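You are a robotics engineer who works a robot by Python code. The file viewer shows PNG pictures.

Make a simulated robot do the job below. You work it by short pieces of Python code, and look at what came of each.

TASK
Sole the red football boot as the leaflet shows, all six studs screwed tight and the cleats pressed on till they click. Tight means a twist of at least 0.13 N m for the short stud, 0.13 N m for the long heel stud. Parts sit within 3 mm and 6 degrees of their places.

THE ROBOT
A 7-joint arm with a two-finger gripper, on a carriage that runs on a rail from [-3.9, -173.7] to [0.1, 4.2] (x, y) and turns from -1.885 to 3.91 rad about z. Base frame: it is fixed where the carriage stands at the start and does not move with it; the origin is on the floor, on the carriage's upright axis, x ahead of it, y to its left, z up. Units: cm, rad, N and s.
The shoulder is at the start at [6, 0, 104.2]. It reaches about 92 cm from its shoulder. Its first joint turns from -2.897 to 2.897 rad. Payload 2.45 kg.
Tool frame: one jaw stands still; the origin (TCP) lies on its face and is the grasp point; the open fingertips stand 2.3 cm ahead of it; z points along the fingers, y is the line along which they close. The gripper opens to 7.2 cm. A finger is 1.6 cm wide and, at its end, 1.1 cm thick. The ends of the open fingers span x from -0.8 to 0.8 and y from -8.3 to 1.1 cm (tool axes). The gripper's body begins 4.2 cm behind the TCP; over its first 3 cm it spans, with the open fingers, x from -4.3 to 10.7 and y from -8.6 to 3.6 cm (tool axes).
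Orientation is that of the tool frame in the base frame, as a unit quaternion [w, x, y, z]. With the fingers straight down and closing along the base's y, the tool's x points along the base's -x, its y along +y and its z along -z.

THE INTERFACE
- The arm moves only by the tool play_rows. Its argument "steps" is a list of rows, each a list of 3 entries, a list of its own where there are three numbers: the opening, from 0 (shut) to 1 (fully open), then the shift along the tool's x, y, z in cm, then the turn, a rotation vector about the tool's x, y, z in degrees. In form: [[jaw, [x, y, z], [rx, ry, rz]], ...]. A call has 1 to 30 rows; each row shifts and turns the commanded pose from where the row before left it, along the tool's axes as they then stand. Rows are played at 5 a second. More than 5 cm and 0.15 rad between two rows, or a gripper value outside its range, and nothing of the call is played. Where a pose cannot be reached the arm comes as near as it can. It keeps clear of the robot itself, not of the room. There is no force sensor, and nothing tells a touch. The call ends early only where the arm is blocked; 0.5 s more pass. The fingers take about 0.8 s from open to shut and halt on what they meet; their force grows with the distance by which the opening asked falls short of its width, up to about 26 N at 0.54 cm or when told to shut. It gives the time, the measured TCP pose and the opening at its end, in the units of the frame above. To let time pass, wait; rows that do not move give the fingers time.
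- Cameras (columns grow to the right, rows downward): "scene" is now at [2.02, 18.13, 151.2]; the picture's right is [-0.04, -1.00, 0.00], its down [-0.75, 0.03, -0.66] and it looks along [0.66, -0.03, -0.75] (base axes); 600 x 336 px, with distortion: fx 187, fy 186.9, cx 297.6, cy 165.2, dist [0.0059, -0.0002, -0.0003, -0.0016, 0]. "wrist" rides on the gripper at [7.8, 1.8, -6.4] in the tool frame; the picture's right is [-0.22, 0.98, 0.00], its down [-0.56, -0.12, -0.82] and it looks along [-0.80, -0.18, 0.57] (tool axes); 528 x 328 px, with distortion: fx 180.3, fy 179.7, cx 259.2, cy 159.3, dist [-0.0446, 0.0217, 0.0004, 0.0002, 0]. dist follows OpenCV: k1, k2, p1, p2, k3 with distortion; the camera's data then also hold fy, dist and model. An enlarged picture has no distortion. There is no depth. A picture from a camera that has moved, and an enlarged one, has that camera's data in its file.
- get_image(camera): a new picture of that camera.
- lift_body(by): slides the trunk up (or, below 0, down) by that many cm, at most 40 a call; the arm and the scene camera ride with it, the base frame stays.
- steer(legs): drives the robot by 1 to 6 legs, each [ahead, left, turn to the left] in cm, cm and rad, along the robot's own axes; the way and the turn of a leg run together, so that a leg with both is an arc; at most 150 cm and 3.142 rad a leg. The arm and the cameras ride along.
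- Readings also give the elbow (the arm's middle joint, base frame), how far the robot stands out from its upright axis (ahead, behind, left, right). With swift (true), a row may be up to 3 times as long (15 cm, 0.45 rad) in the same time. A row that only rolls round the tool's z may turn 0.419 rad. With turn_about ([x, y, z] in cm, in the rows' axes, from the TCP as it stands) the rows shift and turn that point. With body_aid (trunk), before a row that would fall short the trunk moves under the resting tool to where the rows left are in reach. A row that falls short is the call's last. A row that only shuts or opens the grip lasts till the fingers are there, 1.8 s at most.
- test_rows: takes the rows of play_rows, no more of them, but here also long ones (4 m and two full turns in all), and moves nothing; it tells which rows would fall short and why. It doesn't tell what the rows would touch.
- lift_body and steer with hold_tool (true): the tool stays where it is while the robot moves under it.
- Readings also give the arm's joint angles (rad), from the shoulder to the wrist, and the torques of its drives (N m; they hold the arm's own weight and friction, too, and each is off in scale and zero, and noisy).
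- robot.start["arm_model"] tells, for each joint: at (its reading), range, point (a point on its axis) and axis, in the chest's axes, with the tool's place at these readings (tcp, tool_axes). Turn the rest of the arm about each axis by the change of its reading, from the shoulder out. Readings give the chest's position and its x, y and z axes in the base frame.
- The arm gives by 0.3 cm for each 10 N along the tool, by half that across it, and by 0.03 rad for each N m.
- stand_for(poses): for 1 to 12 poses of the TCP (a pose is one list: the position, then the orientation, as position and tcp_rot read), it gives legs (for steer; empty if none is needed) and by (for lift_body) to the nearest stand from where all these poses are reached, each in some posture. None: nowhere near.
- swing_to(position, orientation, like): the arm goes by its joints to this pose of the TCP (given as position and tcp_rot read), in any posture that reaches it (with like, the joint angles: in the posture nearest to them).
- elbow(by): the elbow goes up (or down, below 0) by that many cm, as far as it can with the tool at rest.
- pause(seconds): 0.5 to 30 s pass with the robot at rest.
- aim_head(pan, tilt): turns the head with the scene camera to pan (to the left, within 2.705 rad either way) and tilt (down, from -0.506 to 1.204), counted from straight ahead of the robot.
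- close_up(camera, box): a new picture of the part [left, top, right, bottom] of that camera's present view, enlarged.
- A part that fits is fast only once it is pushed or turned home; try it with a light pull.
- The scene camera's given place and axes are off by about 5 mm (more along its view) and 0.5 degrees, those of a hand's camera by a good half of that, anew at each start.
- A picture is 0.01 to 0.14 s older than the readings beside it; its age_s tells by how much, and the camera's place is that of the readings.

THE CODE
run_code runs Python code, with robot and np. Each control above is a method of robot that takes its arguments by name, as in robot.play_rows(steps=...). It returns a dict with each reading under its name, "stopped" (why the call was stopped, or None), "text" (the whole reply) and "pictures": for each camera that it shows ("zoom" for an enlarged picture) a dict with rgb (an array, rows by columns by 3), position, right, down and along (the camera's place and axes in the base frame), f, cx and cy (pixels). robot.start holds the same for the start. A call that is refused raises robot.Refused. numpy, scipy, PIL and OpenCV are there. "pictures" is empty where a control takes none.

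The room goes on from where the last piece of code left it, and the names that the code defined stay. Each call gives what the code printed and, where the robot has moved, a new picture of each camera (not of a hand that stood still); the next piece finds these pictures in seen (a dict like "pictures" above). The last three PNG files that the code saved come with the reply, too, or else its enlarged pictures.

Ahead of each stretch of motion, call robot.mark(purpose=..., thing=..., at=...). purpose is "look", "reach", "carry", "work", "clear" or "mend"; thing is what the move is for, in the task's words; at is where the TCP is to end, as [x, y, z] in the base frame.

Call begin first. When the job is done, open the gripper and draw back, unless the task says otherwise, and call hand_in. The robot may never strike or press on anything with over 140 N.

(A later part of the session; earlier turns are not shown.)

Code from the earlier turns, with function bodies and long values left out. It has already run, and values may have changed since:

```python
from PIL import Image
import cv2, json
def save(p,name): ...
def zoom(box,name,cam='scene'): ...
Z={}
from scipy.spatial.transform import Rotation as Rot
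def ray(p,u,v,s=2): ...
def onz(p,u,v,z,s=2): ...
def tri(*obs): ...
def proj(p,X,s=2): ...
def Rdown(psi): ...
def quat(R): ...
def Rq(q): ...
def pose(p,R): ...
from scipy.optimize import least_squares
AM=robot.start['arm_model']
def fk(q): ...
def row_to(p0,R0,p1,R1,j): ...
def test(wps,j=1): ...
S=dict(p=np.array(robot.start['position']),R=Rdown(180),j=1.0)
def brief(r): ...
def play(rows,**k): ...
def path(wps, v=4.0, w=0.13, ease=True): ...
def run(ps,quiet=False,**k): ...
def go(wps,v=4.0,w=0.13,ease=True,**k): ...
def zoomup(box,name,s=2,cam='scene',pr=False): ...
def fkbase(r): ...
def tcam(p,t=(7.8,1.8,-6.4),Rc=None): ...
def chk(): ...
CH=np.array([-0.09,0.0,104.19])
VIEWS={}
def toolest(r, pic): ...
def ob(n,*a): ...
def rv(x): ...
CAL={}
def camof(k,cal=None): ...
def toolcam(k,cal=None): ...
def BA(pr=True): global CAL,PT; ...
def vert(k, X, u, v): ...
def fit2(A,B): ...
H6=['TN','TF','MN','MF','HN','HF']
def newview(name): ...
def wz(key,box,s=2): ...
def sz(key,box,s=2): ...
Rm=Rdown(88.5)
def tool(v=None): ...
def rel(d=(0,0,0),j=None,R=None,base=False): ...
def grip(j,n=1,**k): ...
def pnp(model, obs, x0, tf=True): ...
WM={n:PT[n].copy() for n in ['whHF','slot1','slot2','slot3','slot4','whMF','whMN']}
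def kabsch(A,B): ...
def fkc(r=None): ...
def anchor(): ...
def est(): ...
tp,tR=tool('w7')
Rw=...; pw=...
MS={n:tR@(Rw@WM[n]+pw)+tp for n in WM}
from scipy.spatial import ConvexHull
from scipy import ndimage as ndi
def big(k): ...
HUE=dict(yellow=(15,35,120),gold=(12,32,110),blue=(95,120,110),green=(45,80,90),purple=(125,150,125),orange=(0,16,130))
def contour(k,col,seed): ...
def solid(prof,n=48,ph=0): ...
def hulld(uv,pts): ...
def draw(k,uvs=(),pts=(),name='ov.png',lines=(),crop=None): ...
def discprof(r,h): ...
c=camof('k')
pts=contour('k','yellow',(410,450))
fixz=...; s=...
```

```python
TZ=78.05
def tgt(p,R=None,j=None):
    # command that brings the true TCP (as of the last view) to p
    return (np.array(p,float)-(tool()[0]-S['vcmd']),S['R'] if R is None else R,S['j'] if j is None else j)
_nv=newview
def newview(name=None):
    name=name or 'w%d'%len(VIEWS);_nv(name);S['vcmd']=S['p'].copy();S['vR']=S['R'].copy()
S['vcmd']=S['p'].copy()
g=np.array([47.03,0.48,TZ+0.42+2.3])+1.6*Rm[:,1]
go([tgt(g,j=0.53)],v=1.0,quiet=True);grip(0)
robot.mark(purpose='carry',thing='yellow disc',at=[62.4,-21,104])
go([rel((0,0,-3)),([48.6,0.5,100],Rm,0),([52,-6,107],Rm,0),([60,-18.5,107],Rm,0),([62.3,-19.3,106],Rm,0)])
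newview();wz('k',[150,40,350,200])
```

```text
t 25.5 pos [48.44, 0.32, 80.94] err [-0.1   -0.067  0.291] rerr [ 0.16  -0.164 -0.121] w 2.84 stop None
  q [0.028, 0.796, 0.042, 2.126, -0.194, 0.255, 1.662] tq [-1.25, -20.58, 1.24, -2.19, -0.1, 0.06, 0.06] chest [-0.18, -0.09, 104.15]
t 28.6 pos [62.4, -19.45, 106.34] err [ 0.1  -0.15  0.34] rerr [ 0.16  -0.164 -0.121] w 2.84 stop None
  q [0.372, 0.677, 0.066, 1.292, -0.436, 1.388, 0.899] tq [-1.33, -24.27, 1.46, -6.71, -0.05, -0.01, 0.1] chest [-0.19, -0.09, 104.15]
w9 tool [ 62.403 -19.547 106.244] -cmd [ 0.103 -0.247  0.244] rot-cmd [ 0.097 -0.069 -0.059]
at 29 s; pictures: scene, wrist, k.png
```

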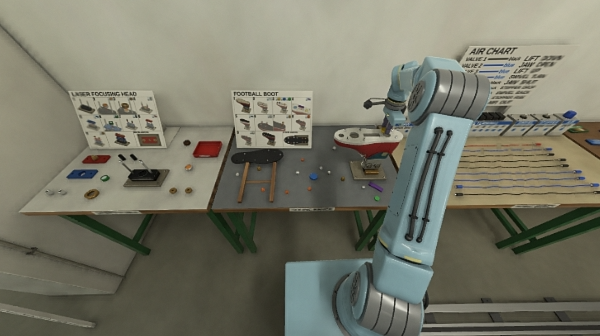

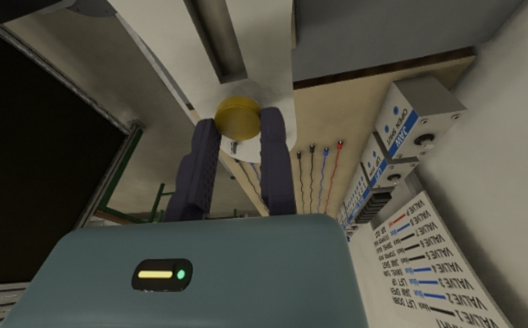

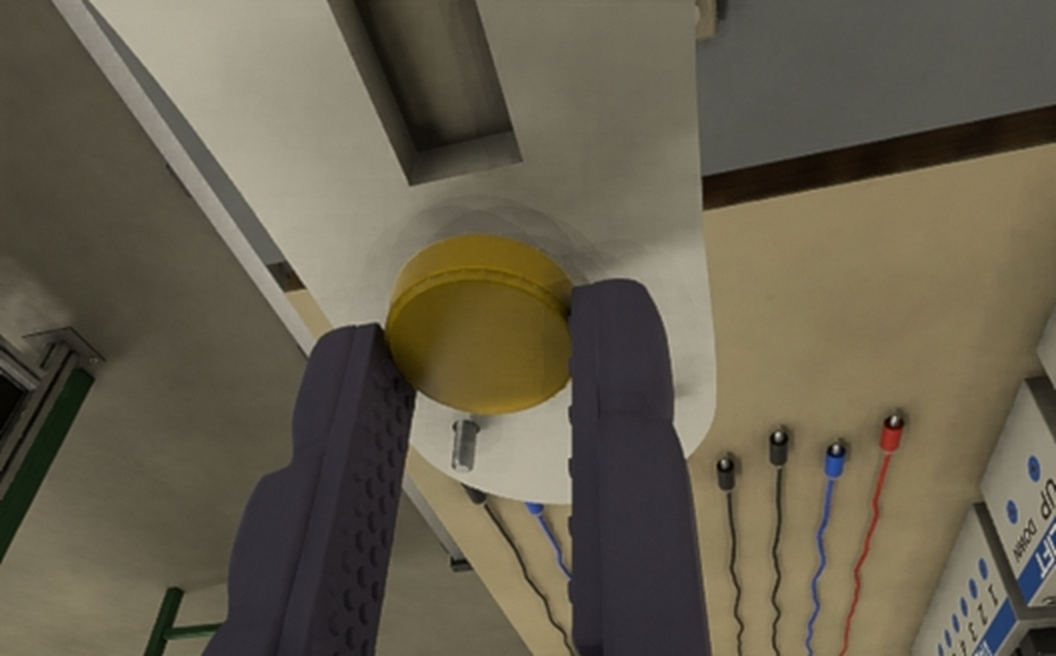

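```python
MAP={**{n:PT[n].copy() for n in H6},**{n:MS[n].copy() for n in MS}}
def locate(obs,sp=.15,sr=.0015):
    v=Z[obs[0][1]]['view']
    def res(x):
        CAL['v'][v]=x;return np.concatenate([(proj(camof(k),MAP[n])-[u,w])/1.5 for n,k,u,w in obs]+[x/[sp,sp,sp,sr,sr,sr]])
    s=least_squares(res,np.zeros(6));CAL['v'][v]=s.x;print('locate',s.x[:3],np.degrees(s.x[3:]),'res',(s.fun[:-6]*1.5).round(1),'tool',tool(v)[0])
locate([('slot3','k',411,185),('slot2','k',523,161),('HN','k',463,467)])
def heldfit(k,pts,model,x0,tilt=False,crop=None):
    # model has z up; in the tool frame up is -z
    c=toolcam(k);F=np.diag([1,-1,-1.])
    f=lambda x:proj(c,model@(rv([*x[3:5],0])@F if tilt else F).T+x[:3])
    s=least_squares(lambda x:hulld(f(x),pts),list(x0)+([0,0] if tilt else []),loss='soft_l1');print('held',s.x[:3],np.degrees(s.x[3:]),'rms',np.std(s.fun))
    draw(k,[f(s.x)],pts,crop=crop);return s.x
pts=contour('k','yellow',(480,330));pts=pts[(pts[:,0]<560)&(pts[:,0]>392)]
hx=heldfit('k',pts,solid(discprof(1.5,.9)),[0,-1.5,2.7],crop=(300,150,700,500))
hx2=heldfit('k',pts,solid(discprof(1.5,.9)),[0,-1.5,2.7],tilt=True,crop=(300,150,700,500))
```

```text
locate [0.019 0.06  0.038] [-0.004  0.003  0.006] res [ 0.4 -0.1 -0.5 -0.4  0.2  0.6] tool [ 62.422 -19.487 106.283]
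held [-0.039 -1.476  3.066] [] rms 1.3277755061812595
held [-0.148 -1.534  3.182] [ 1.462 -1.928] rms 1.1913656730467186
at 29 s; pictures: ov.png
```

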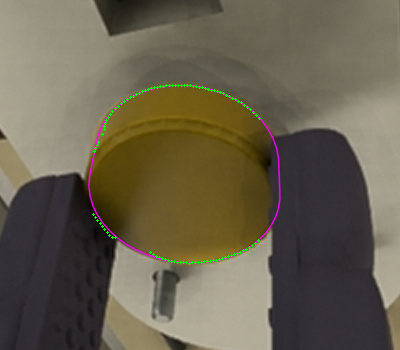

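```python
def hullpts(uv,step=4):
    h=uv[ConvexHull(uv).vertices];P=[];N=[]
    h2=np.roll(h,-1,0);L=np.linalg.norm(h2-h,axis=1);c=np.concatenate([[0],np.cumsum(L)])
    for t in np.arange(0,c[-1],step):
        i=min(np.searchsorted(c,t,'right')-1,len(h)-1);d=(h2[i]-h[i])/L[i];P.append(h[i]+d*(t-c[i]));N.append([d[1],-d[0]])
    return np.array(P),np.array(N)
def edges(lab,P,N,rng,thr=1.0):
    t=np.arange(-rng-1,rng+1.01,.5);Q=P[:,None]+t[None,:,None]*N[:,None]
    v=np.stack([ndi.map_coordinates(lab[...,c],[Q[...,1],Q[...,0]],order=1,mode='nearest') for c in range(3)],-1)
    g=np.linalg.norm(v[:,4:]-v[:,:-4],axis=-1)/2;tt=t[2:-2];gw=g*np.exp(-.5*(tt/(rng*1.0))**2)
    i=gw.argmax(1);ok=(g[np.arange(len(P)),i]>thr)&(i>0)&(i<len(tt)-1)
    return (P+tt[i][:,None]*N)[ok]
def LAB(k):
    l=cv2.cvtColor(big(k).astype(np.float32)/255,cv2.COLOR_RGB2Lab);return cv2.GaussianBlur(l,(0,0),1.2)
def fingermask(k,w):
    c=toolcam(k);m=np.zeros(big(k).shape[:2],np.uint8)
    for y0,y1 in ((0.1,1.3),(-w-1.3,-w-.1)):
        uv=proj(c,[[x,y,z] for x in(-.85,.85) for y in(y0,y1) for z in(2.35,-3.5)]);cv2.fillConvexPoly(m,np.round(uv[ConvexHull(uv).vertices]).astype(np.int32),1)
    return m
def efit(k,f,x0,prior=None,rngs=(14,8,4,3),excl=None,thr=.8,crop=None,name='ov.png',show=True):
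    lab=LAB(k);x=np.array(x0,float);H,Wd=lab.shape[:2]
    for rng in rngs:
        P,N=hullpts(f(x));ok=(P[:,0]>3)&(P[:,0]<Wd-4)&(P[:,1]>3)&(P[:,1]<H-4);P,N=P[ok],N[ok]
        if excl is not None: ok=~excl(P);P,N=P[ok],N[ok]
        E=edges(lab,P,N,rng,thr)
        s=least_squares(lambda x:np.concatenate([hulld(f(x),E)*.5,prior(x) if prior else []]),x,loss='cauchy',f_scale=.8);x=s.x
    d=hulld(f(x),E);print('efit',x,'n',len(E),'mad',np.median(abs(d)).round(2))
    if show:
        uv=f(x);lo=np.maximum(uv.min(0)-50,0).astype(int);hi=(uv.max(0)+50).astype(int)
        draw(k,[uv],E,name=name,crop=crop or (lo[0],lo[1],hi[0],hi[1]))
    return x
F3=np.diag([1,-1,-1.])
def held(k,model,x0,sz=.06,tilt=0,**kw):
    c=toolcam(k);fm=ndi.binary_dilation(fingermask(k,0.0)*0+fixedmask(k),iterations=5)
    ex=lambda P:fm[np.round(P[:,1]).astype(int),np.round(P[:,0]).astype(int)]
    f=lambda x:proj(c,model@(rv([x[3],x[4],0])@F3).T+x[:3])
    return efit(k,f,list(x0)+[0,0],prior=lambda x:[(x[2]-x0[2])/sz,x[3]/max(tilt,1e-4),x[4]/max(tilt,1e-4)],excl=ex,**kw)
def fixedmask(k):
    c=toolcam(k);m=np.zeros(big(k).shape[:2],np.uint8)
    uv=proj(c,[[x,y,z] for x in(-.8,.8) for y in(.1,1.3) for z in(2.32,-3.5)]);cv2.fillConvexPoly(m,np.round(uv[ConvexHull(uv).vertices]).astype(np.int32),1);return m
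hx=held('k',solid(discprof(1.5,.9)),[0,-1.5,2.9],tilt=.02)
```

```text
efit [ 0.032 -1.462  2.972 -0.002 -0.019] n 124 mad 0.04
at 29 s; pictures: ov.png
```

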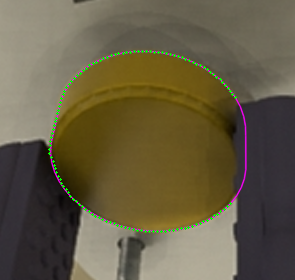

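```python
def tgt_held(P,h,j=None):
    # command that brings the held point h (tool frame) to P
    tp,tR=tool();return (S['vcmd']+np.array(P,float)-(tp+tR@np.array(h[:3])),S['R'],S['j'] if j is None else j)
MT=101.62
go([tgt_held([60.866,-20.93,MT+1.2],hx),tgt_held([60.866,-20.93,MT+0.3],hx)],v=1.2)
newview();wz('k',[170,60,330,180])
```

```text
t 29.6 pos [62.25, -20.85, 104.73] err [ 0.049 -0.031  0.119] rerr [ 0.16  -0.164 -0.121] w 2.84 stop None
  q [0.391, 0.698, 0.063, 1.304, -0.421, 1.347, 0.892] tq [-1.47, -24.74, 1.13, -6.73, -0.11, 0.01, 0.11] chest [-0.17, -0.08, 104.15]
w10 tool [ 62.272 -20.84  104.637] -cmd [ 0.071 -0.021  0.025] rot-cmd [ 0.095 -0.037 -0.033]
at 30 s; pictures: scene, wrist, k.png
```

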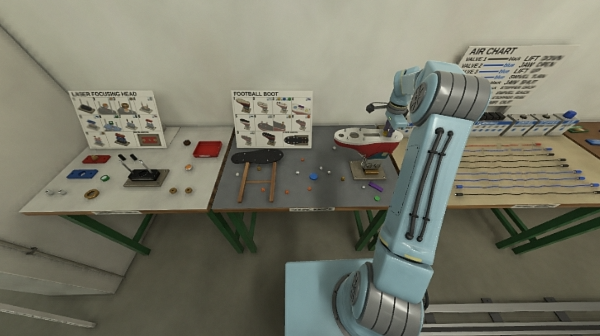

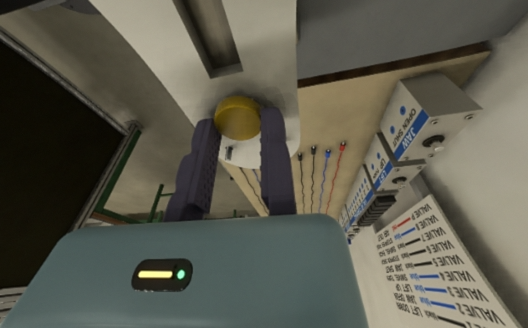

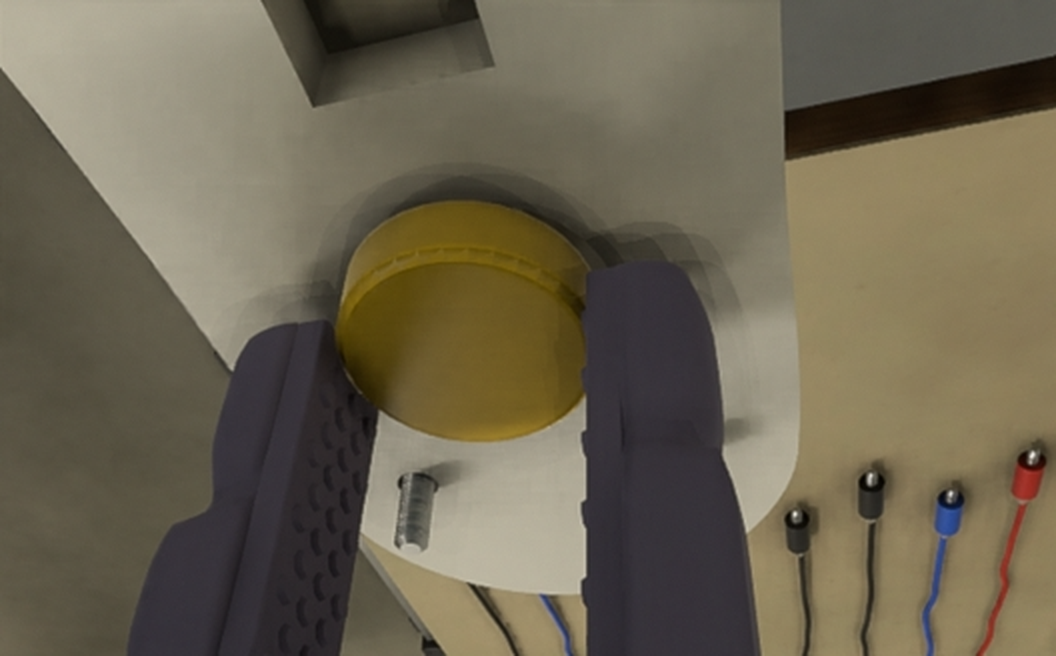

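```python
locate([('slot3','k',313,106),('slot2','k',495,67),('HN','k',411,548)])
hx=held('k',solid(discprof(1.5,.9)),[0,-1.5,2.93],tilt=.02,show=False)
tp,tR=tool();print(tp+tR@hx[:3],MAP['why'])
c=camof('k');a=np.linspace(0,2*np.pi,60)
draw('k',lines=[proj(c,MAP['why']+1.58*np.stack([np.cos(a),np.sin(a),0*a],1))],crop=(280,140,660,480))
```

```text
locate [-0.051  0.024  0.005] [-0.01   0.009  0.021] res [ 1.3  0.5 -1.5 -1.   0.2  0.7] tool [ 62.221 -20.816 104.641]
efit [ 0.143 -1.424  2.856  0.006  0.005] n 167 mad 0.05
[ 60.802 -20.631 101.785] [ 60.866 -20.948 101.622]
at 30 s; pictures: ov.png
```

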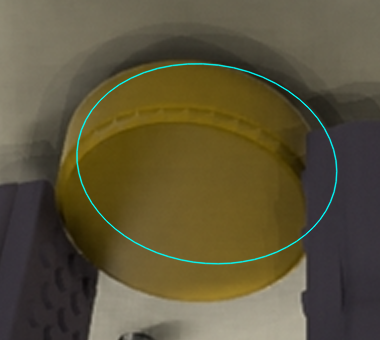

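```python
aa=np.linspace(0,2*np.pi,48,endpoint=False);CIR=np.stack([np.cos(aa),np.sin(aa),0*aa],1)
def circfit(k,c0,r0,fixr=None,excl=None,show=False,rngs=(8,5,3),name='ov.png'):
    c=camof(k);f=lambda x:proj(c,np.array([x[0],x[1],c0[2]])+x[2]*CIR)
    return efit(k,f,[c0[0],c0[1],r0],prior=(lambda x:[(x[2]-fixr)/.003]) if fixr else None,excl=excl,show=show,rngs=rngs,thr=.5,name=name)
def fm_ex(k):
    fm=ndi.binary_dilation(fixedmask(k),iterations=12);return lambda P:fm[np.round(P[:,1]).astype(int),np.round(P[:,0]).astype(int)]
th,R2,t2,e=fit2([WM[n] for n in WM],[MS[n] for n in WM])
for n,r0 in (('why',1.58),('whb',1.98),('whg',1.18)):
    x=circfit('a',WM[n],r0);print(n,'scene',R2@x[:2]+t2,x[2],MS[n])
x=circfit('y1',WM['why'],1.58,excl=fm_ex('y1'),show=True);print('y1',R2@x[:2]+t2,x[2])
x=circfit('i2',MS['why'],1.58,fixr=1.58,excl=fm_ex('i2'),show=True,name='ov2.png');print('i2',x)
for n,r0 in (('whb',1.98),('whg',1.18)): print(n,'t5',circfit('t5',MS[n],r0))
```

```text
efit [50.1   27.851  1.543] n 76 mad 0.03
why scene [ 60.892 -20.956] 1.5430508672585592 [ 60.866 -20.948 101.622]
efit [50.422 41.327  1.947] n 97 mad 0.02
whb scene [61.247 -7.481] 1.9467748025175247 [ 61.252  -7.499 101.628]
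efit [50.553 46.721  1.143] n 57 mad 0.01
whg scene [61.391 -2.087] 1.1426866684091297 [ 61.387  -2.08  101.631]
efit [50.107 27.865  1.54 ] n 56 mad 0.02
y1 [ 60.899 -20.943] 1.5396896048268123
efit [ 60.915 -20.946   1.547] n 74 mad 0.06
i2 [ 60.915 -20.946   1.547]
efit [61.274 -7.442  1.954] n 95 mad 0.01
whb t5 [61.274 -7.442  1.954]
efit [61.422 -2.037  1.148] n 56 mad 0.01
whg t5 [61.422 -2.037  1.148]
at 30 s; pictures: ov.png, ov2.png
```

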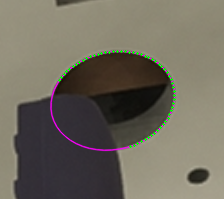

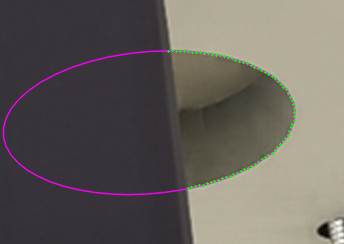

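```python
MAP['why']=np.array([60.905,-20.945,MT]);MAP['whb']=np.array([61.26,-7.47,MT]);MAP['whg']=np.array([61.405,-2.065,MT])
def jac(q):
    p0,R0,_=fk(q);J=np.zeros((6,7))
    for i in range(7):
        q2=np.array(q,float);q2[i]+=1e-5;p,R,_=fk(q2);J[:3,i]=(p-p0)/1e-5/100;J[3:,i]=Rot.from_matrix(R@R0.T).as_rotvec()/1e-5
    return J
def force(r0,r=None):
    r=r or S['r'];J=jac(r['joint angles'])[:3];d=np.array(r['joint torques'])-np.array(r0['joint torques']);w=1/np.array([.3,.35,.2,.15,.06,.06,.05])
    return -np.linalg.lstsq(J.T*w[:,None],d*w,rcond=None)[0]
hx=np.array([.1,-1.44,2.89])
go([tgt_held([60.905,-20.945,MT+0.15],hx)],ease=False)
newview();wz('k',[170,60,330,180]);r0=S['r']
```

```text
t 30.2 pos [62.22, -21.13, 104.73] err [-0.101 -0.04   0.1  ] rerr [ 0.242 -0.084 -0.121] w 2.84 stop None
  q [0.396, 0.698, 0.063, 1.297, -0.422, 1.353, 0.883] tq [-1.23, -24.02, 1.44, -6.74, -0.08, -0.04, 0.09] chest [-0.18, -0.1, 104.15]
w11 tool [ 62.243 -21.146 104.811] -cmd [-0.078 -0.055  0.181] rot-cmd [ 0.172 -0.114 -0.012]
at 30 s; pictures: scene, wrist, k.png
```

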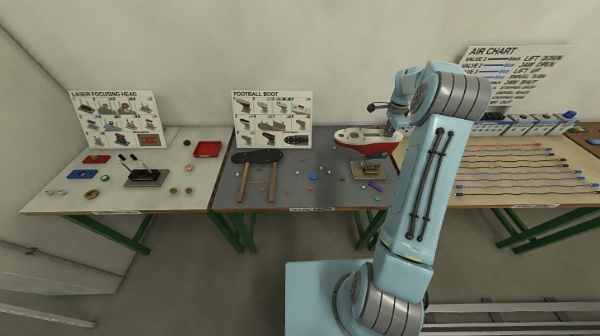

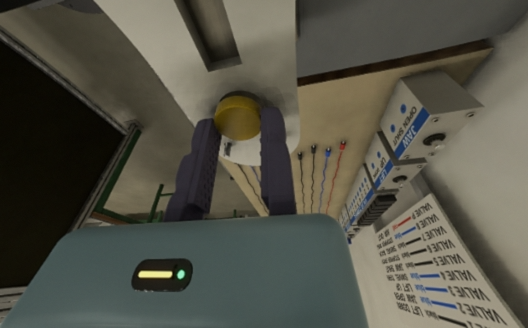

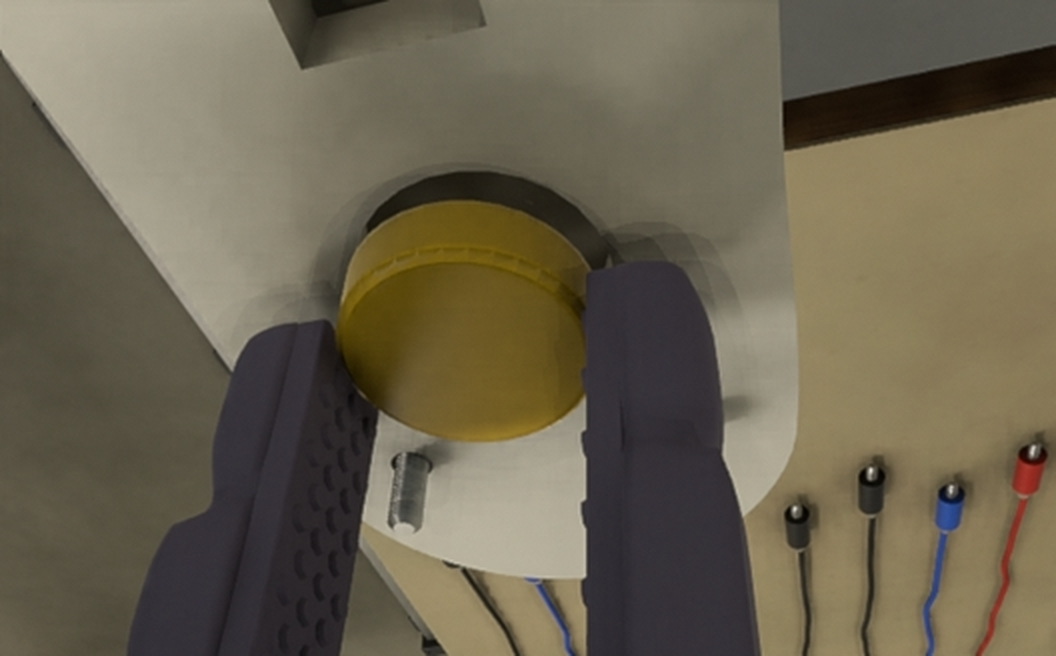

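```python
locate([('slot3','k',301,69),('slot2','k',486,25),('HN','k',404,527)])
tp,tR=tool();print(tp+tR@hx[:3],MAP['why'])
c=camof('k');draw('k',lines=[proj(c,MAP['why']+1.55*CIR),proj(c,tp+tR@hx+1.5*CIR)],crop=(280,140,660,480))
```

```text
locate [-0.032  0.012 -0.013] [-0.014  0.002  0.006] res [ 1.5 -0.9 -1.6  0.3  0.2  0.9] tool [ 62.211 -21.134 104.798]
[ 60.78  -20.988 101.906] [ 60.905 -20.945 101.62 ]
at 30 s; pictures: ov.png
```

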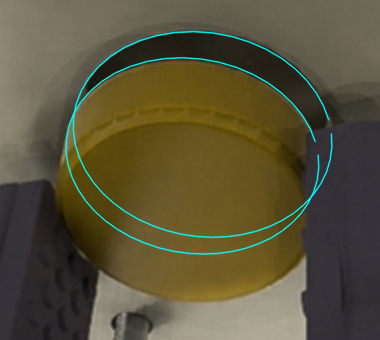

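```python
go([rel((0.02,0,-0.35),base=True)],v=.2,ease=False);print(force(r0))
newview();wz('k',[170,60,330,180])
```

```text
t 30.8 pos [62.42, -21.07, 104.47] err [0.079 0.02  0.19 ] rerr [ 0.16  -0.164 -0.121] w 2.84 stop None
  q [0.396, 0.702, 0.063, 1.302, -0.421, 1.344, 0.887] tq [-1.39, -24.19, 1.25, -6.83, -0.08, 0.04, 0.08] chest [-0.18, -0.09, 104.15]
[ 0.444 -0.099 -0.52 ]
w12 tool [ 62.302 -21.139 104.419] -cmd [-0.039 -0.049  0.139] rot-cmd [ 0.122 -0.063 -0.018]
at 31 s; pictures: scene, wrist, k.png
```

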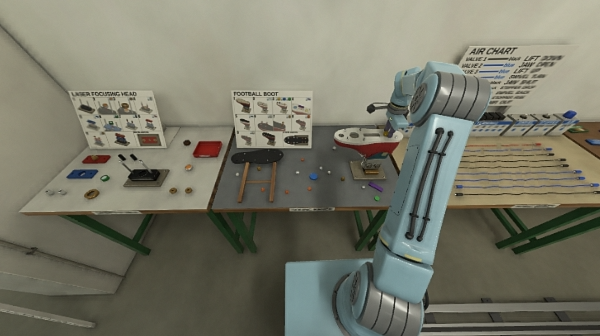

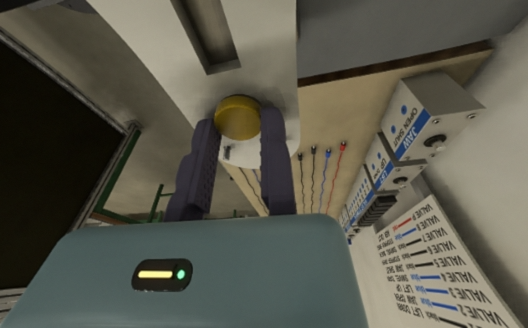

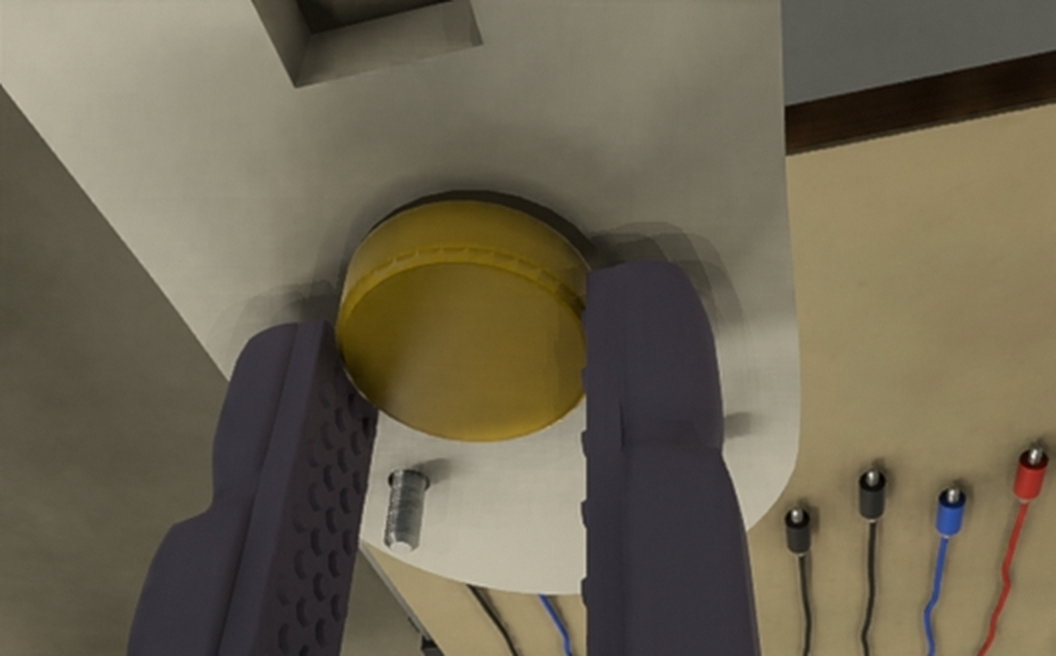

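```python
locate([('slot3','k',296,87),('slot2','k',483,43),('HN','k',401,547)])
tp,tR=tool();print(tp+tR@hx[:3],MAP['why'])
d=MAP['why']-(tp+tR@hx[:3])
go([rel((d[0],d[1],-0.1),base=True),rel((d[0],d[1],-0.45),base=True)],v=.2,ease=False);print(force(r0))
newview();wz('k',[170,60,330,180])
```

```text
locate [-0.093 -0.005  0.028] [-0.003  0.002  0.012] res [ 0.3 -0.6 -0.7  0.4  0.5  0.3] tool [ 62.209 -21.144 104.447]
[ 60.775 -21.001 101.556] [ 60.905 -20.945 101.62 ]
t 31.7 pos [62.53, -21.08, 104.05] err [ 0.059 -0.045  0.22 ] rerr [ 0.162 -0.002 -0.121] w 2.84 stop None
  q [0.393, 0.712, 0.061, 1.297, -0.417, 1.337, 0.892] tq [-1.65, -24.64, 1.3, -7.04, -0.09, 0.0, 0.11] chest [-0.18, -0.09, 104.15]
[ 0.186 -0.108 -1.1  ]
w13 tool [ 62.498 -21.112 104.03 ] -cmd [ 0.027 -0.078  0.2  ] rot-cmd [ 0.111 -0.026 -0.059]
at 32 s; pictures: scene, wrist, k.png
```

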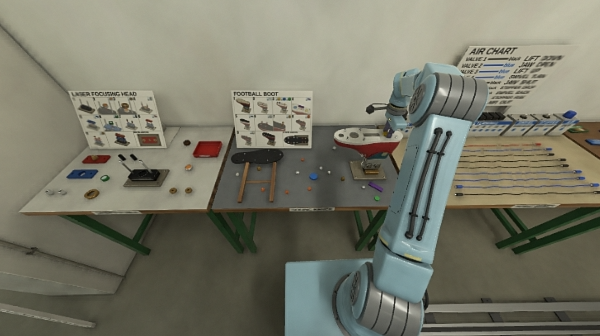

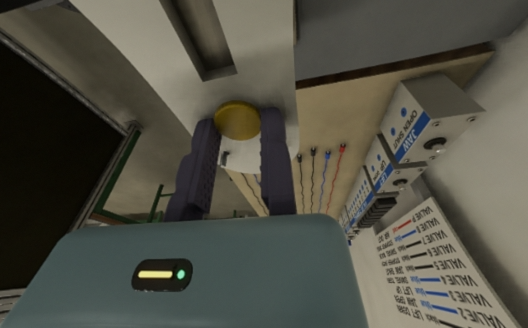

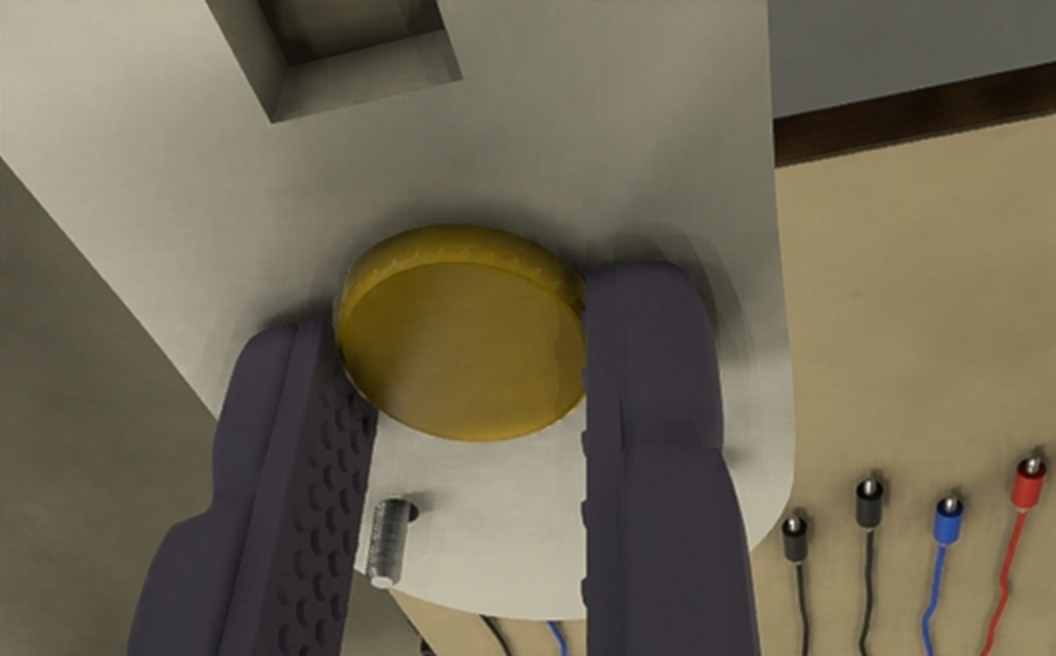

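```python
robot.mark(purpose='clear',thing='yellow disc',at=[62.4,-21,107])
run([rel((-0.05,0,0),j=0.5,base=True)]*2,quiet=True)
go([rel((0.05,0,0.6),j=0.55,base=True),rel((0.05,0,3),j=0.6,base=True)],v=1.5)
newview();wz('k',[170,20,330,140])
```

```text
t 34.0 pos [62.35, -21.0, 106.99] err [-0.121  0.035  0.16 ] rerr [ 0.16  -0.164 -0.121] w 4.32 stop None
  q [0.387, 0.682, 0.054, 1.255, -0.442, 1.424, 0.857] tq [-1.36, -24.09, 1.2, -6.7, -0.12, -0.01, 0.06] chest [-0.18, -0.09, 104.15]
w14 tool [ 62.386 -20.991 107.012] -cmd [-0.086  0.043  0.182] rot-cmd [ 0.074 -0.118 -0.047]
at 34 s; pictures: scene, wrist, k.png
```

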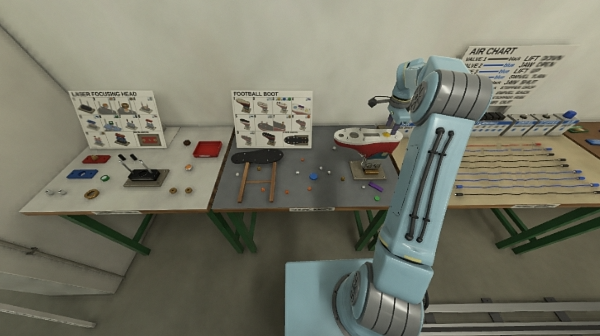

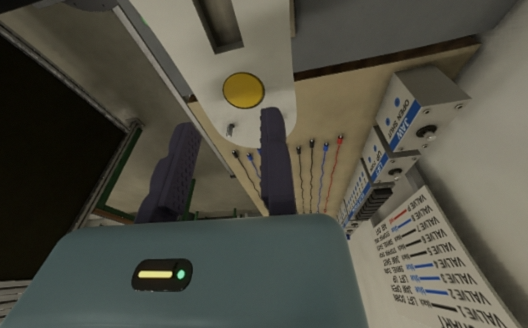

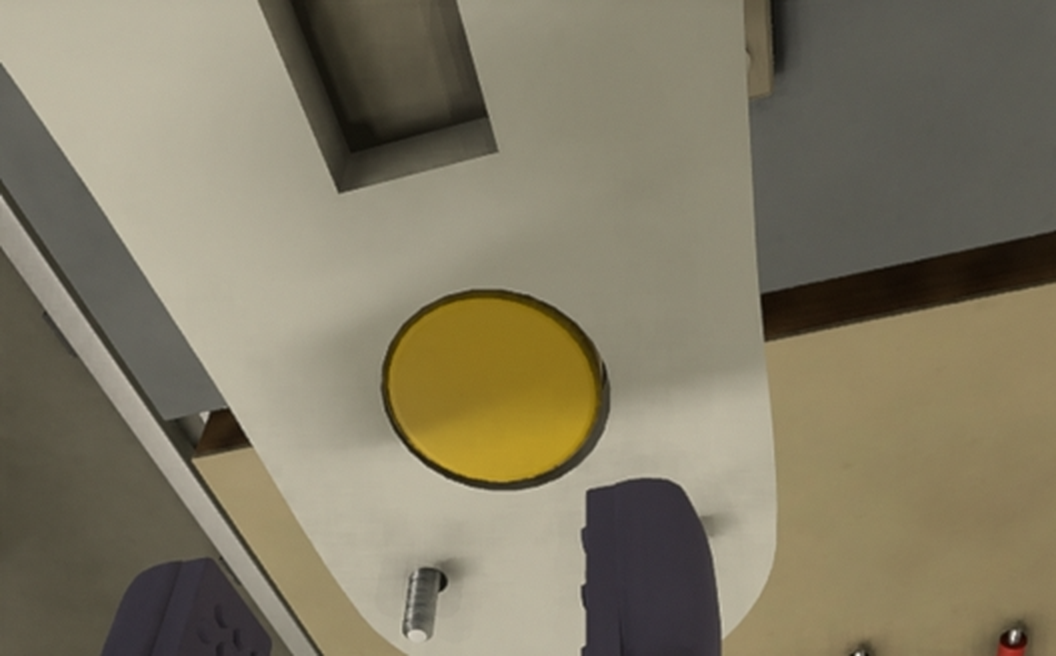

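```python
def frames(q):
    T=np.eye(4);out=[]
    for i in range(7):
        ax=np.array(AM['axis'][i])/np.linalg.norm(AM['axis'][i]);pi=np.array(AM['point'][i])
        out.append((T[:3,:3]@pi+T[:3,3]+CH,T[:3,:3]@ax))
        Ri=rv(ax*(q[i]-AM['at'][i]));Ti=np.eye(4);Ti[:3,:3]=Ri;Ti[:3,3]=pi-Ri@pi;T=T@Ti
    return out
def cyl(p,a,t0,t1,r,n=20,m=2):
    u=np.cross(a,[.3,.5,.8]);u/=np.linalg.norm(u);v=np.cross(a,u);an=np.linspace(0,2*np.pi,n,endpoint=False)
    return np.concatenate([p+a*t+r*(np.outer(np.cos(an),u)+np.outer(np.sin(an),v)) for t in np.linspace(t0,t1,m)])
def armparts(q,m=2):
    F=frames(q);W_,a6=F[5];a7=F[6][1];a5=F[4][1];E,a4=F[3]
    return [cyl(W_,a6,-4.3,4.3,4.3,m=m),cyl(W_,a7,4,10.5,3.7,m=m),cyl(W_,a5,-14,-3,3.6,m=m),cyl(W_,a5,-26,-14,5,m=m),cyl(E,a4,-6.5,6.5,6.5,m=m)]
c=camof('arm2');draw('arm2',[proj(c,P) for P in armparts(Z['arm2']['ja'])],pts=[proj(c,frames(Z['arm2']['ja'])[5][0])],crop=(300,0,1200,664))
```

```text
at 34 s; pictures: ov.png
```

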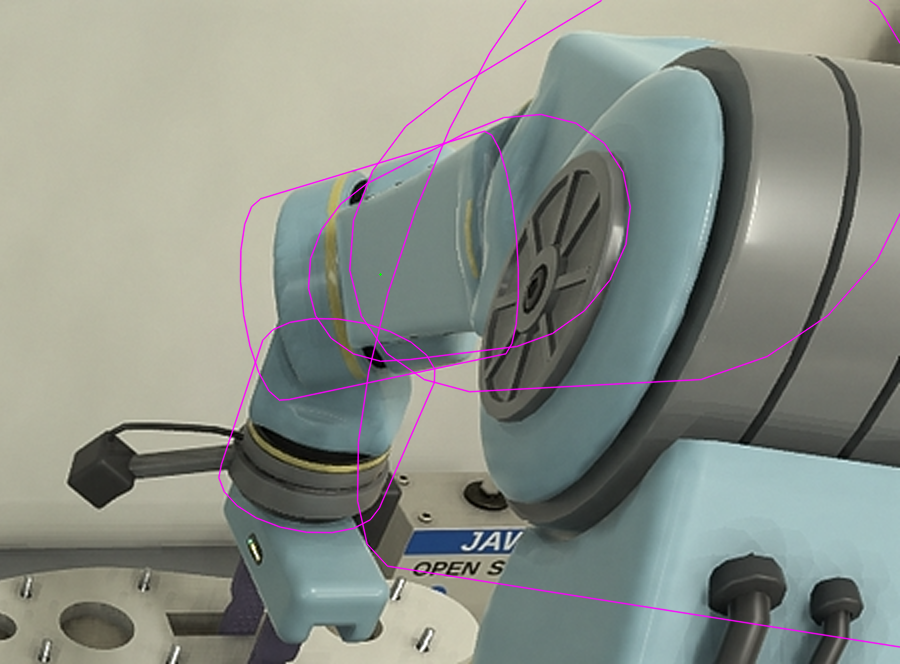

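```python
robot.mark(purpose='reach',thing='blue disc',at=[60.1,8.4,80.8])
go([([61,2,107.5],Rm,0.66),([60.2,8.6,102],Rm,0.7),([60.15,8.4,90],Rm,0.7),([60.15,8.4,83],Rm,0.7)])
newview();wz('k',[150,40,350,165])
def ontable(k,model,xy,z=None,sz=.08,**kw):
    z=TZ if z is None else z;c=camof(k);f=lambda x:proj(c,model+x[:3])
    return efit(k,f,[xy[0],xy[1],z],prior=lambda x:[(x[2]-z)/sz*3],excl=fm_ex(k),**kw)
xb=ontable('k',solid(discprof(1.9,.9)),[58.1,8.35],rngs=(25,14,8,4,3))
```

```text
t 37.2 pos [60.06, 8.56, 83.22] err [-0.09  0.16  0.22] rerr [-0.162  0.002 -0.121] w 5.04 stop None
  q [-0.096, 0.901, 0.091, 1.676, -0.307, 0.665, 1.695] tq [-0.96, -25.4, 1.78, -4.45, -0.04, 0.03, 0.03] chest [0.08, 0.01, 104.26]
w15 tool [60.044  8.525 83.099] -cmd [-0.106  0.125  0.099] rot-cmd [-0.18   0.086 -0.091]
efit [58.003  8.295 77.969] n 199 mad 0.04
at 37 s; pictures: scene, wrist, k.png, ov.png
```

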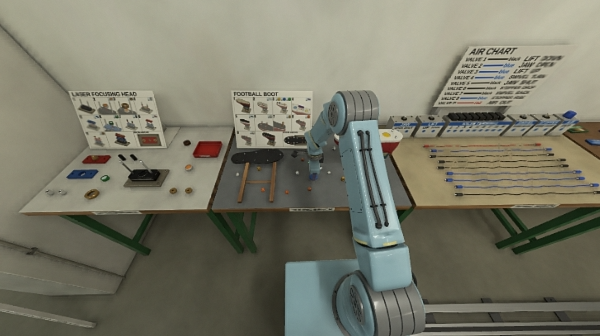

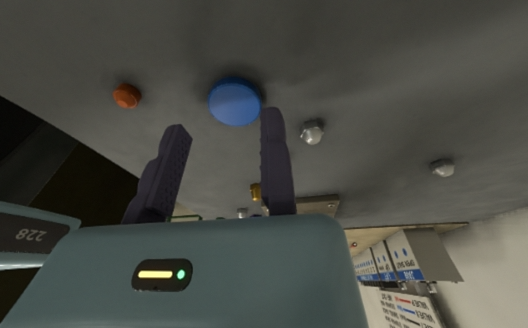

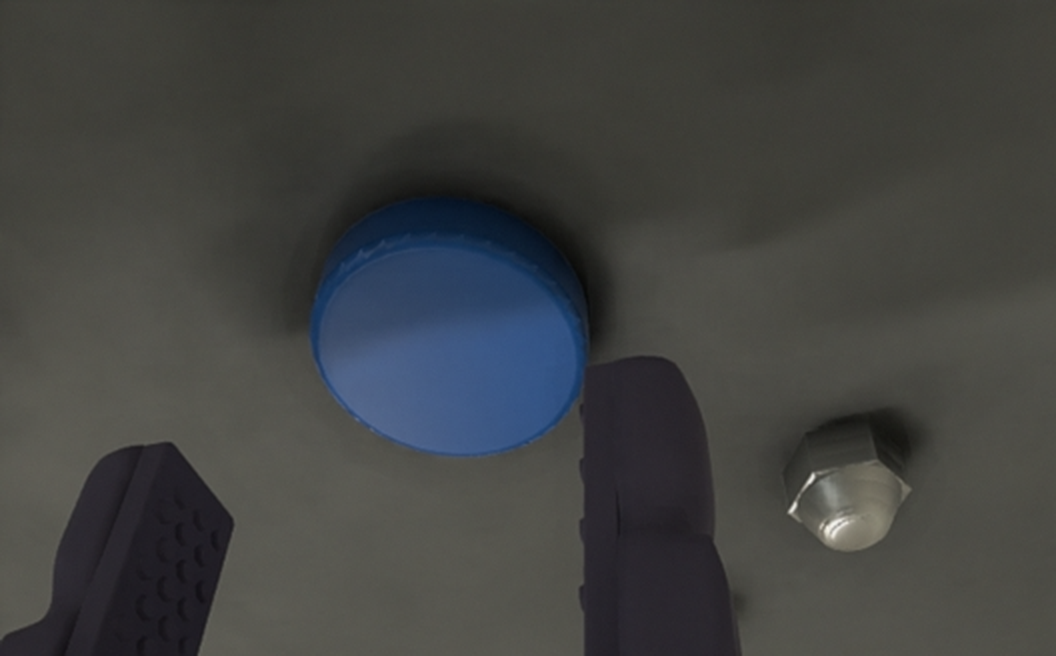

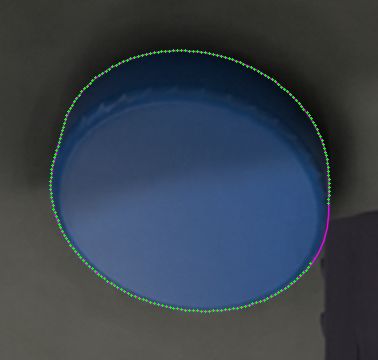

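```python
wz('st1',[285,112,345,150])
g=np.array([xb[0],xb[1],xb[2]+0.42+2.3])+2.0*Rm[:,1]
go([tgt(g,j=0.64)],v=1.0,quiet=True);grip(0)
newview();zb=tool()[0][2]-78.02
wz('k',[170,60,330,180]);hb=held('k',solid(discprof(1.9,.9)),[0,-1.85,zb],sz=.02,show=False)
robot.mark(purpose='carry',thing='blue disc',at=[63.1,-7.5,104])
go([rel((0,0,-3)),([60.2,8.8,101],Rm,0),([61,4,107.5],Rm,0),([63,-6,107.5],Rm,0),([63.1,-7.6,106.5],Rm,0)],quiet=True)
go([([63.1,-7.6,105.2],Rm,0)],v=.7,ease=False)
newview();wz('k',[150,30,350,190])
```

```text
t 39.2 pos [60.13, 8.11, 80.54] err [ 0.021 -0.007 -0.051] rerr [-0.164 -0.16  -0.121] w 3.64 stop None
  q [-0.094, 0.948, 0.082, 1.67, -0.295, 0.613, 1.703] tq [-1.31, -25.04, 1.76, -4.07, -0.07, 0.04, 0.05] chest [0.07, 0.01, 104.26]
w16 tool [60.1    8.098 80.559] -cmd [-0.008 -0.019 -0.032] rot-cmd [-0.217 -0.045 -0.087]
efit [ 0.112 -1.839  2.575  0.     0.   ] n 200 mad 0.04
t 43.0 pos [63.15, -7.59, 105.27] err [0.05 0.01 0.07] rerr [-0.164 -0.16  -0.121] w 3.64 stop None
  q [0.19, 0.63, 0.096, 1.412, -0.428, 1.297, 1.152] tq [-1.69, -22.9, 1.43, -7.16, -0.05, -0.02, 0.1] chest [0.01, 0.02, 104.2]
w17 tool [ 63.072  -7.611 105.313] -cmd [-0.028 -0.011  0.113] rot-cmd [-0.202 -0.075 -0.047]
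at 43 s; pictures: scene, wrist, st1.png, k.png
```

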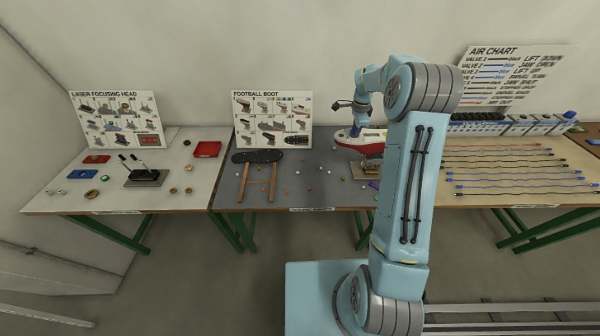

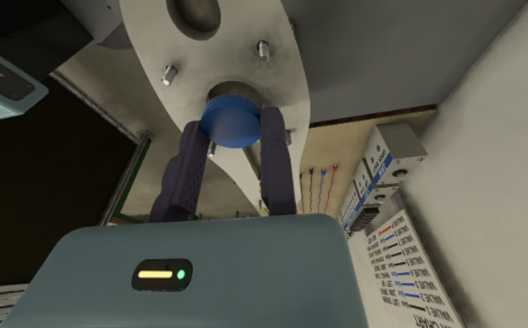

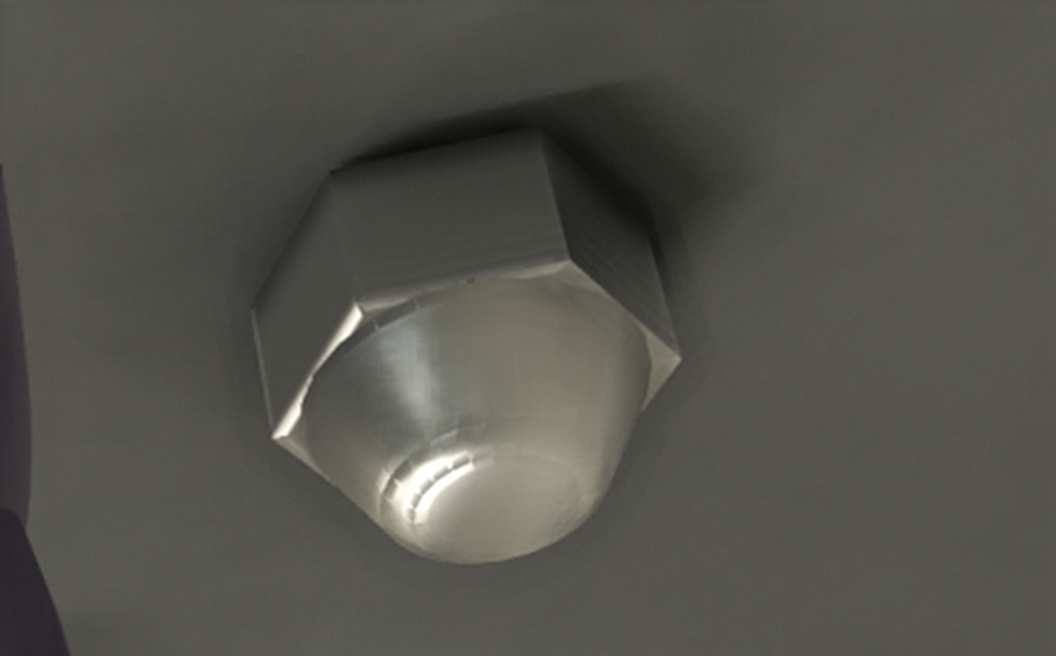

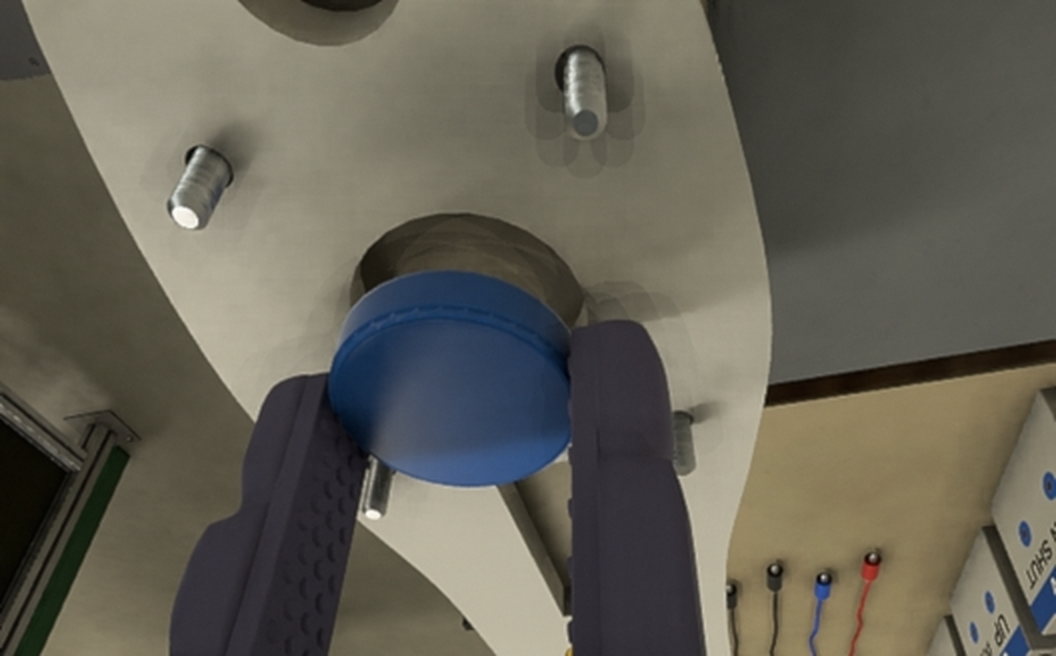

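```python
locate([('TN','k',184,216),('TF','k',585,122),('MN','k',373,514)])
def heldmask(k,model,h,it=10):
    uv=proj(toolcam(k),model@F3.T+h[:3]);m=fixedmask(k);cv2.fillConvexPoly(m,np.round(uv[ConvexHull(uv).vertices]).astype(np.int32),1)
    m=ndi.binary_dilation(m,iterations=it);return lambda P:m[np.round(P[:,1]).astype(int),np.round(P[:,0]).astype(int)]
DB=solid(discprof(1.9,.9))
hb=held('k',DB,[0.1,-1.85,2.575],sz=.01,show=False)
x=circfit('k',MAP['whb'],1.95,fixr=1.95,excl=heldmask('k',DB,hb),show=True)
tp,tR=tool();print(tp+tR@hb[:3],MAP['whb'])
r0=S['r']
T=np.array([(x[0]+MAP['whb'][0])/2,(x[1]+MAP['whb'][1])/2,MT])
go([tgt_held(T+[0,0,.6],hb),tgt_held(T+[0,0,.12],hb)],v=.3,ease=False);print(force(r0))
newview();wz('k',[150,30,350,190])
```

```text
locate [-0.002  0.007 -0.   ] [-0.     0.008 -0.008] res [ 0.5  0.8  0.3 -0.6 -1.3 -0.2] tool [ 63.069  -7.604 105.313]
efit [ 0.086 -1.86   2.618 -0.    -0.   ] n 157 mad 0.46
efit [61.306 -7.4    1.95 ] n 82 mad 0.03
[ 61.215  -7.478 102.693] [ 61.26  -7.47 101.62]
t 44.0 pos [63.12, -7.67, 104.49] err [-0.048 -0.113  0.243] rerr [-0.164 -0.16  -0.121] w 3.64 stop None
  q [0.19, 0.639, 0.094, 1.422, -0.421, 1.274, 1.161] tq [-1.28, -22.78, 1.43, -6.56, -0.07, -0.02, 0.11] chest [0.02, 0.02, 104.2]
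[0.467 0.193 1.009]
w18 tool [ 63.102  -7.641 104.532] -cmd [-0.066 -0.084  0.284] rot-cmd [-0.199 -0.035 -0.102]
at 44 s; pictures: scene, wrist, ov.png, k.png
```

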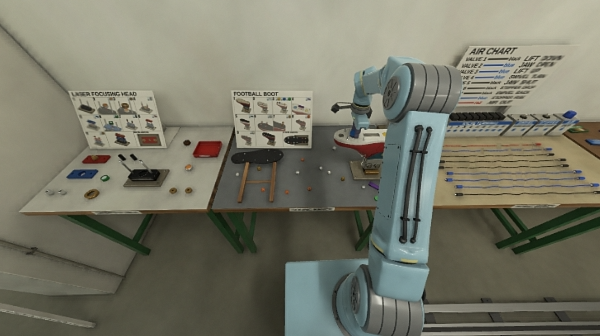

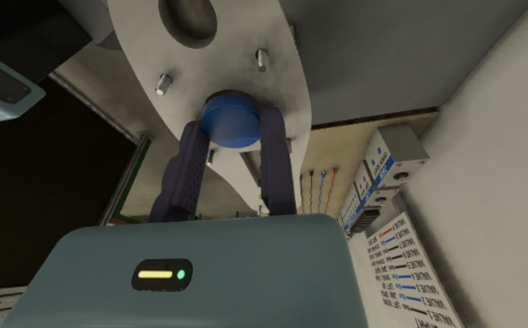

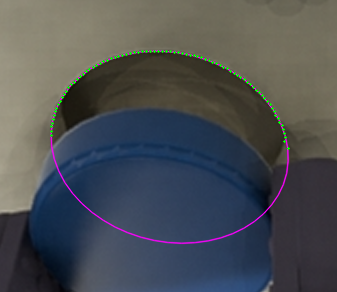

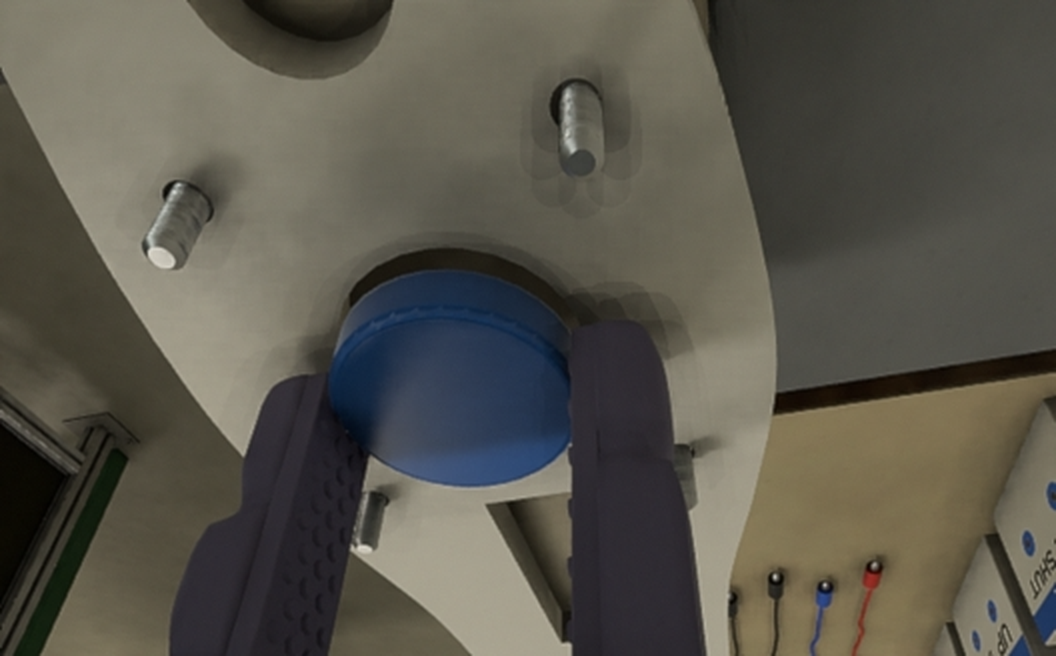

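```python
locate([('TN','k',161,257),('TF','k',580,162),('MN','k',365,549)])
x=circfit('k',MAP['whb'],1.95,fixr=1.95,excl=heldmask('k',DB,hb))
tp,tR=tool();print(tp+tR@hb[:3])
T=np.array([x[0],x[1],MT])
go([tgt_held(T+[0,0,.1],hb),tgt_held(T+[0,0,-.25],hb)],v=.2,ease=False);print(force(r0))
newview();wz('k',[150,30,350,190])
```

```text
locate [ 0.031  0.054 -0.027] [ 0.007  0.002 -0.03 ] res [ 0.3  0.7  0.7 -0.3 -1.7 -0.8] tool [ 63.133  -7.587 104.504]
efit [61.311 -7.391  1.95 ] n 68 mad 0.05
[ 61.278  -7.457 101.885]
t 45.0 pos [63.25, -7.57, 104.11] err [ 0.049 -0.079  0.378] rerr [-0.164 -0.16  -0.121] w 3.64 stop None
  q [0.188, 0.644, 0.093, 1.426, -0.417, 1.262, 1.166] tq [-0.9, -22.34, 1.66, -5.81, 0.03, 0.07, 0.04] chest [0.01, 0.02, 104.2]
[ 1.204 -0.166  2.315]
w19 tool [ 63.163  -7.589 104.106] -cmd [-0.039 -0.099  0.374] rot-cmd [-0.184 -0.07  -0.079]
at 45 s; pictures: scene, wrist, k.png
```

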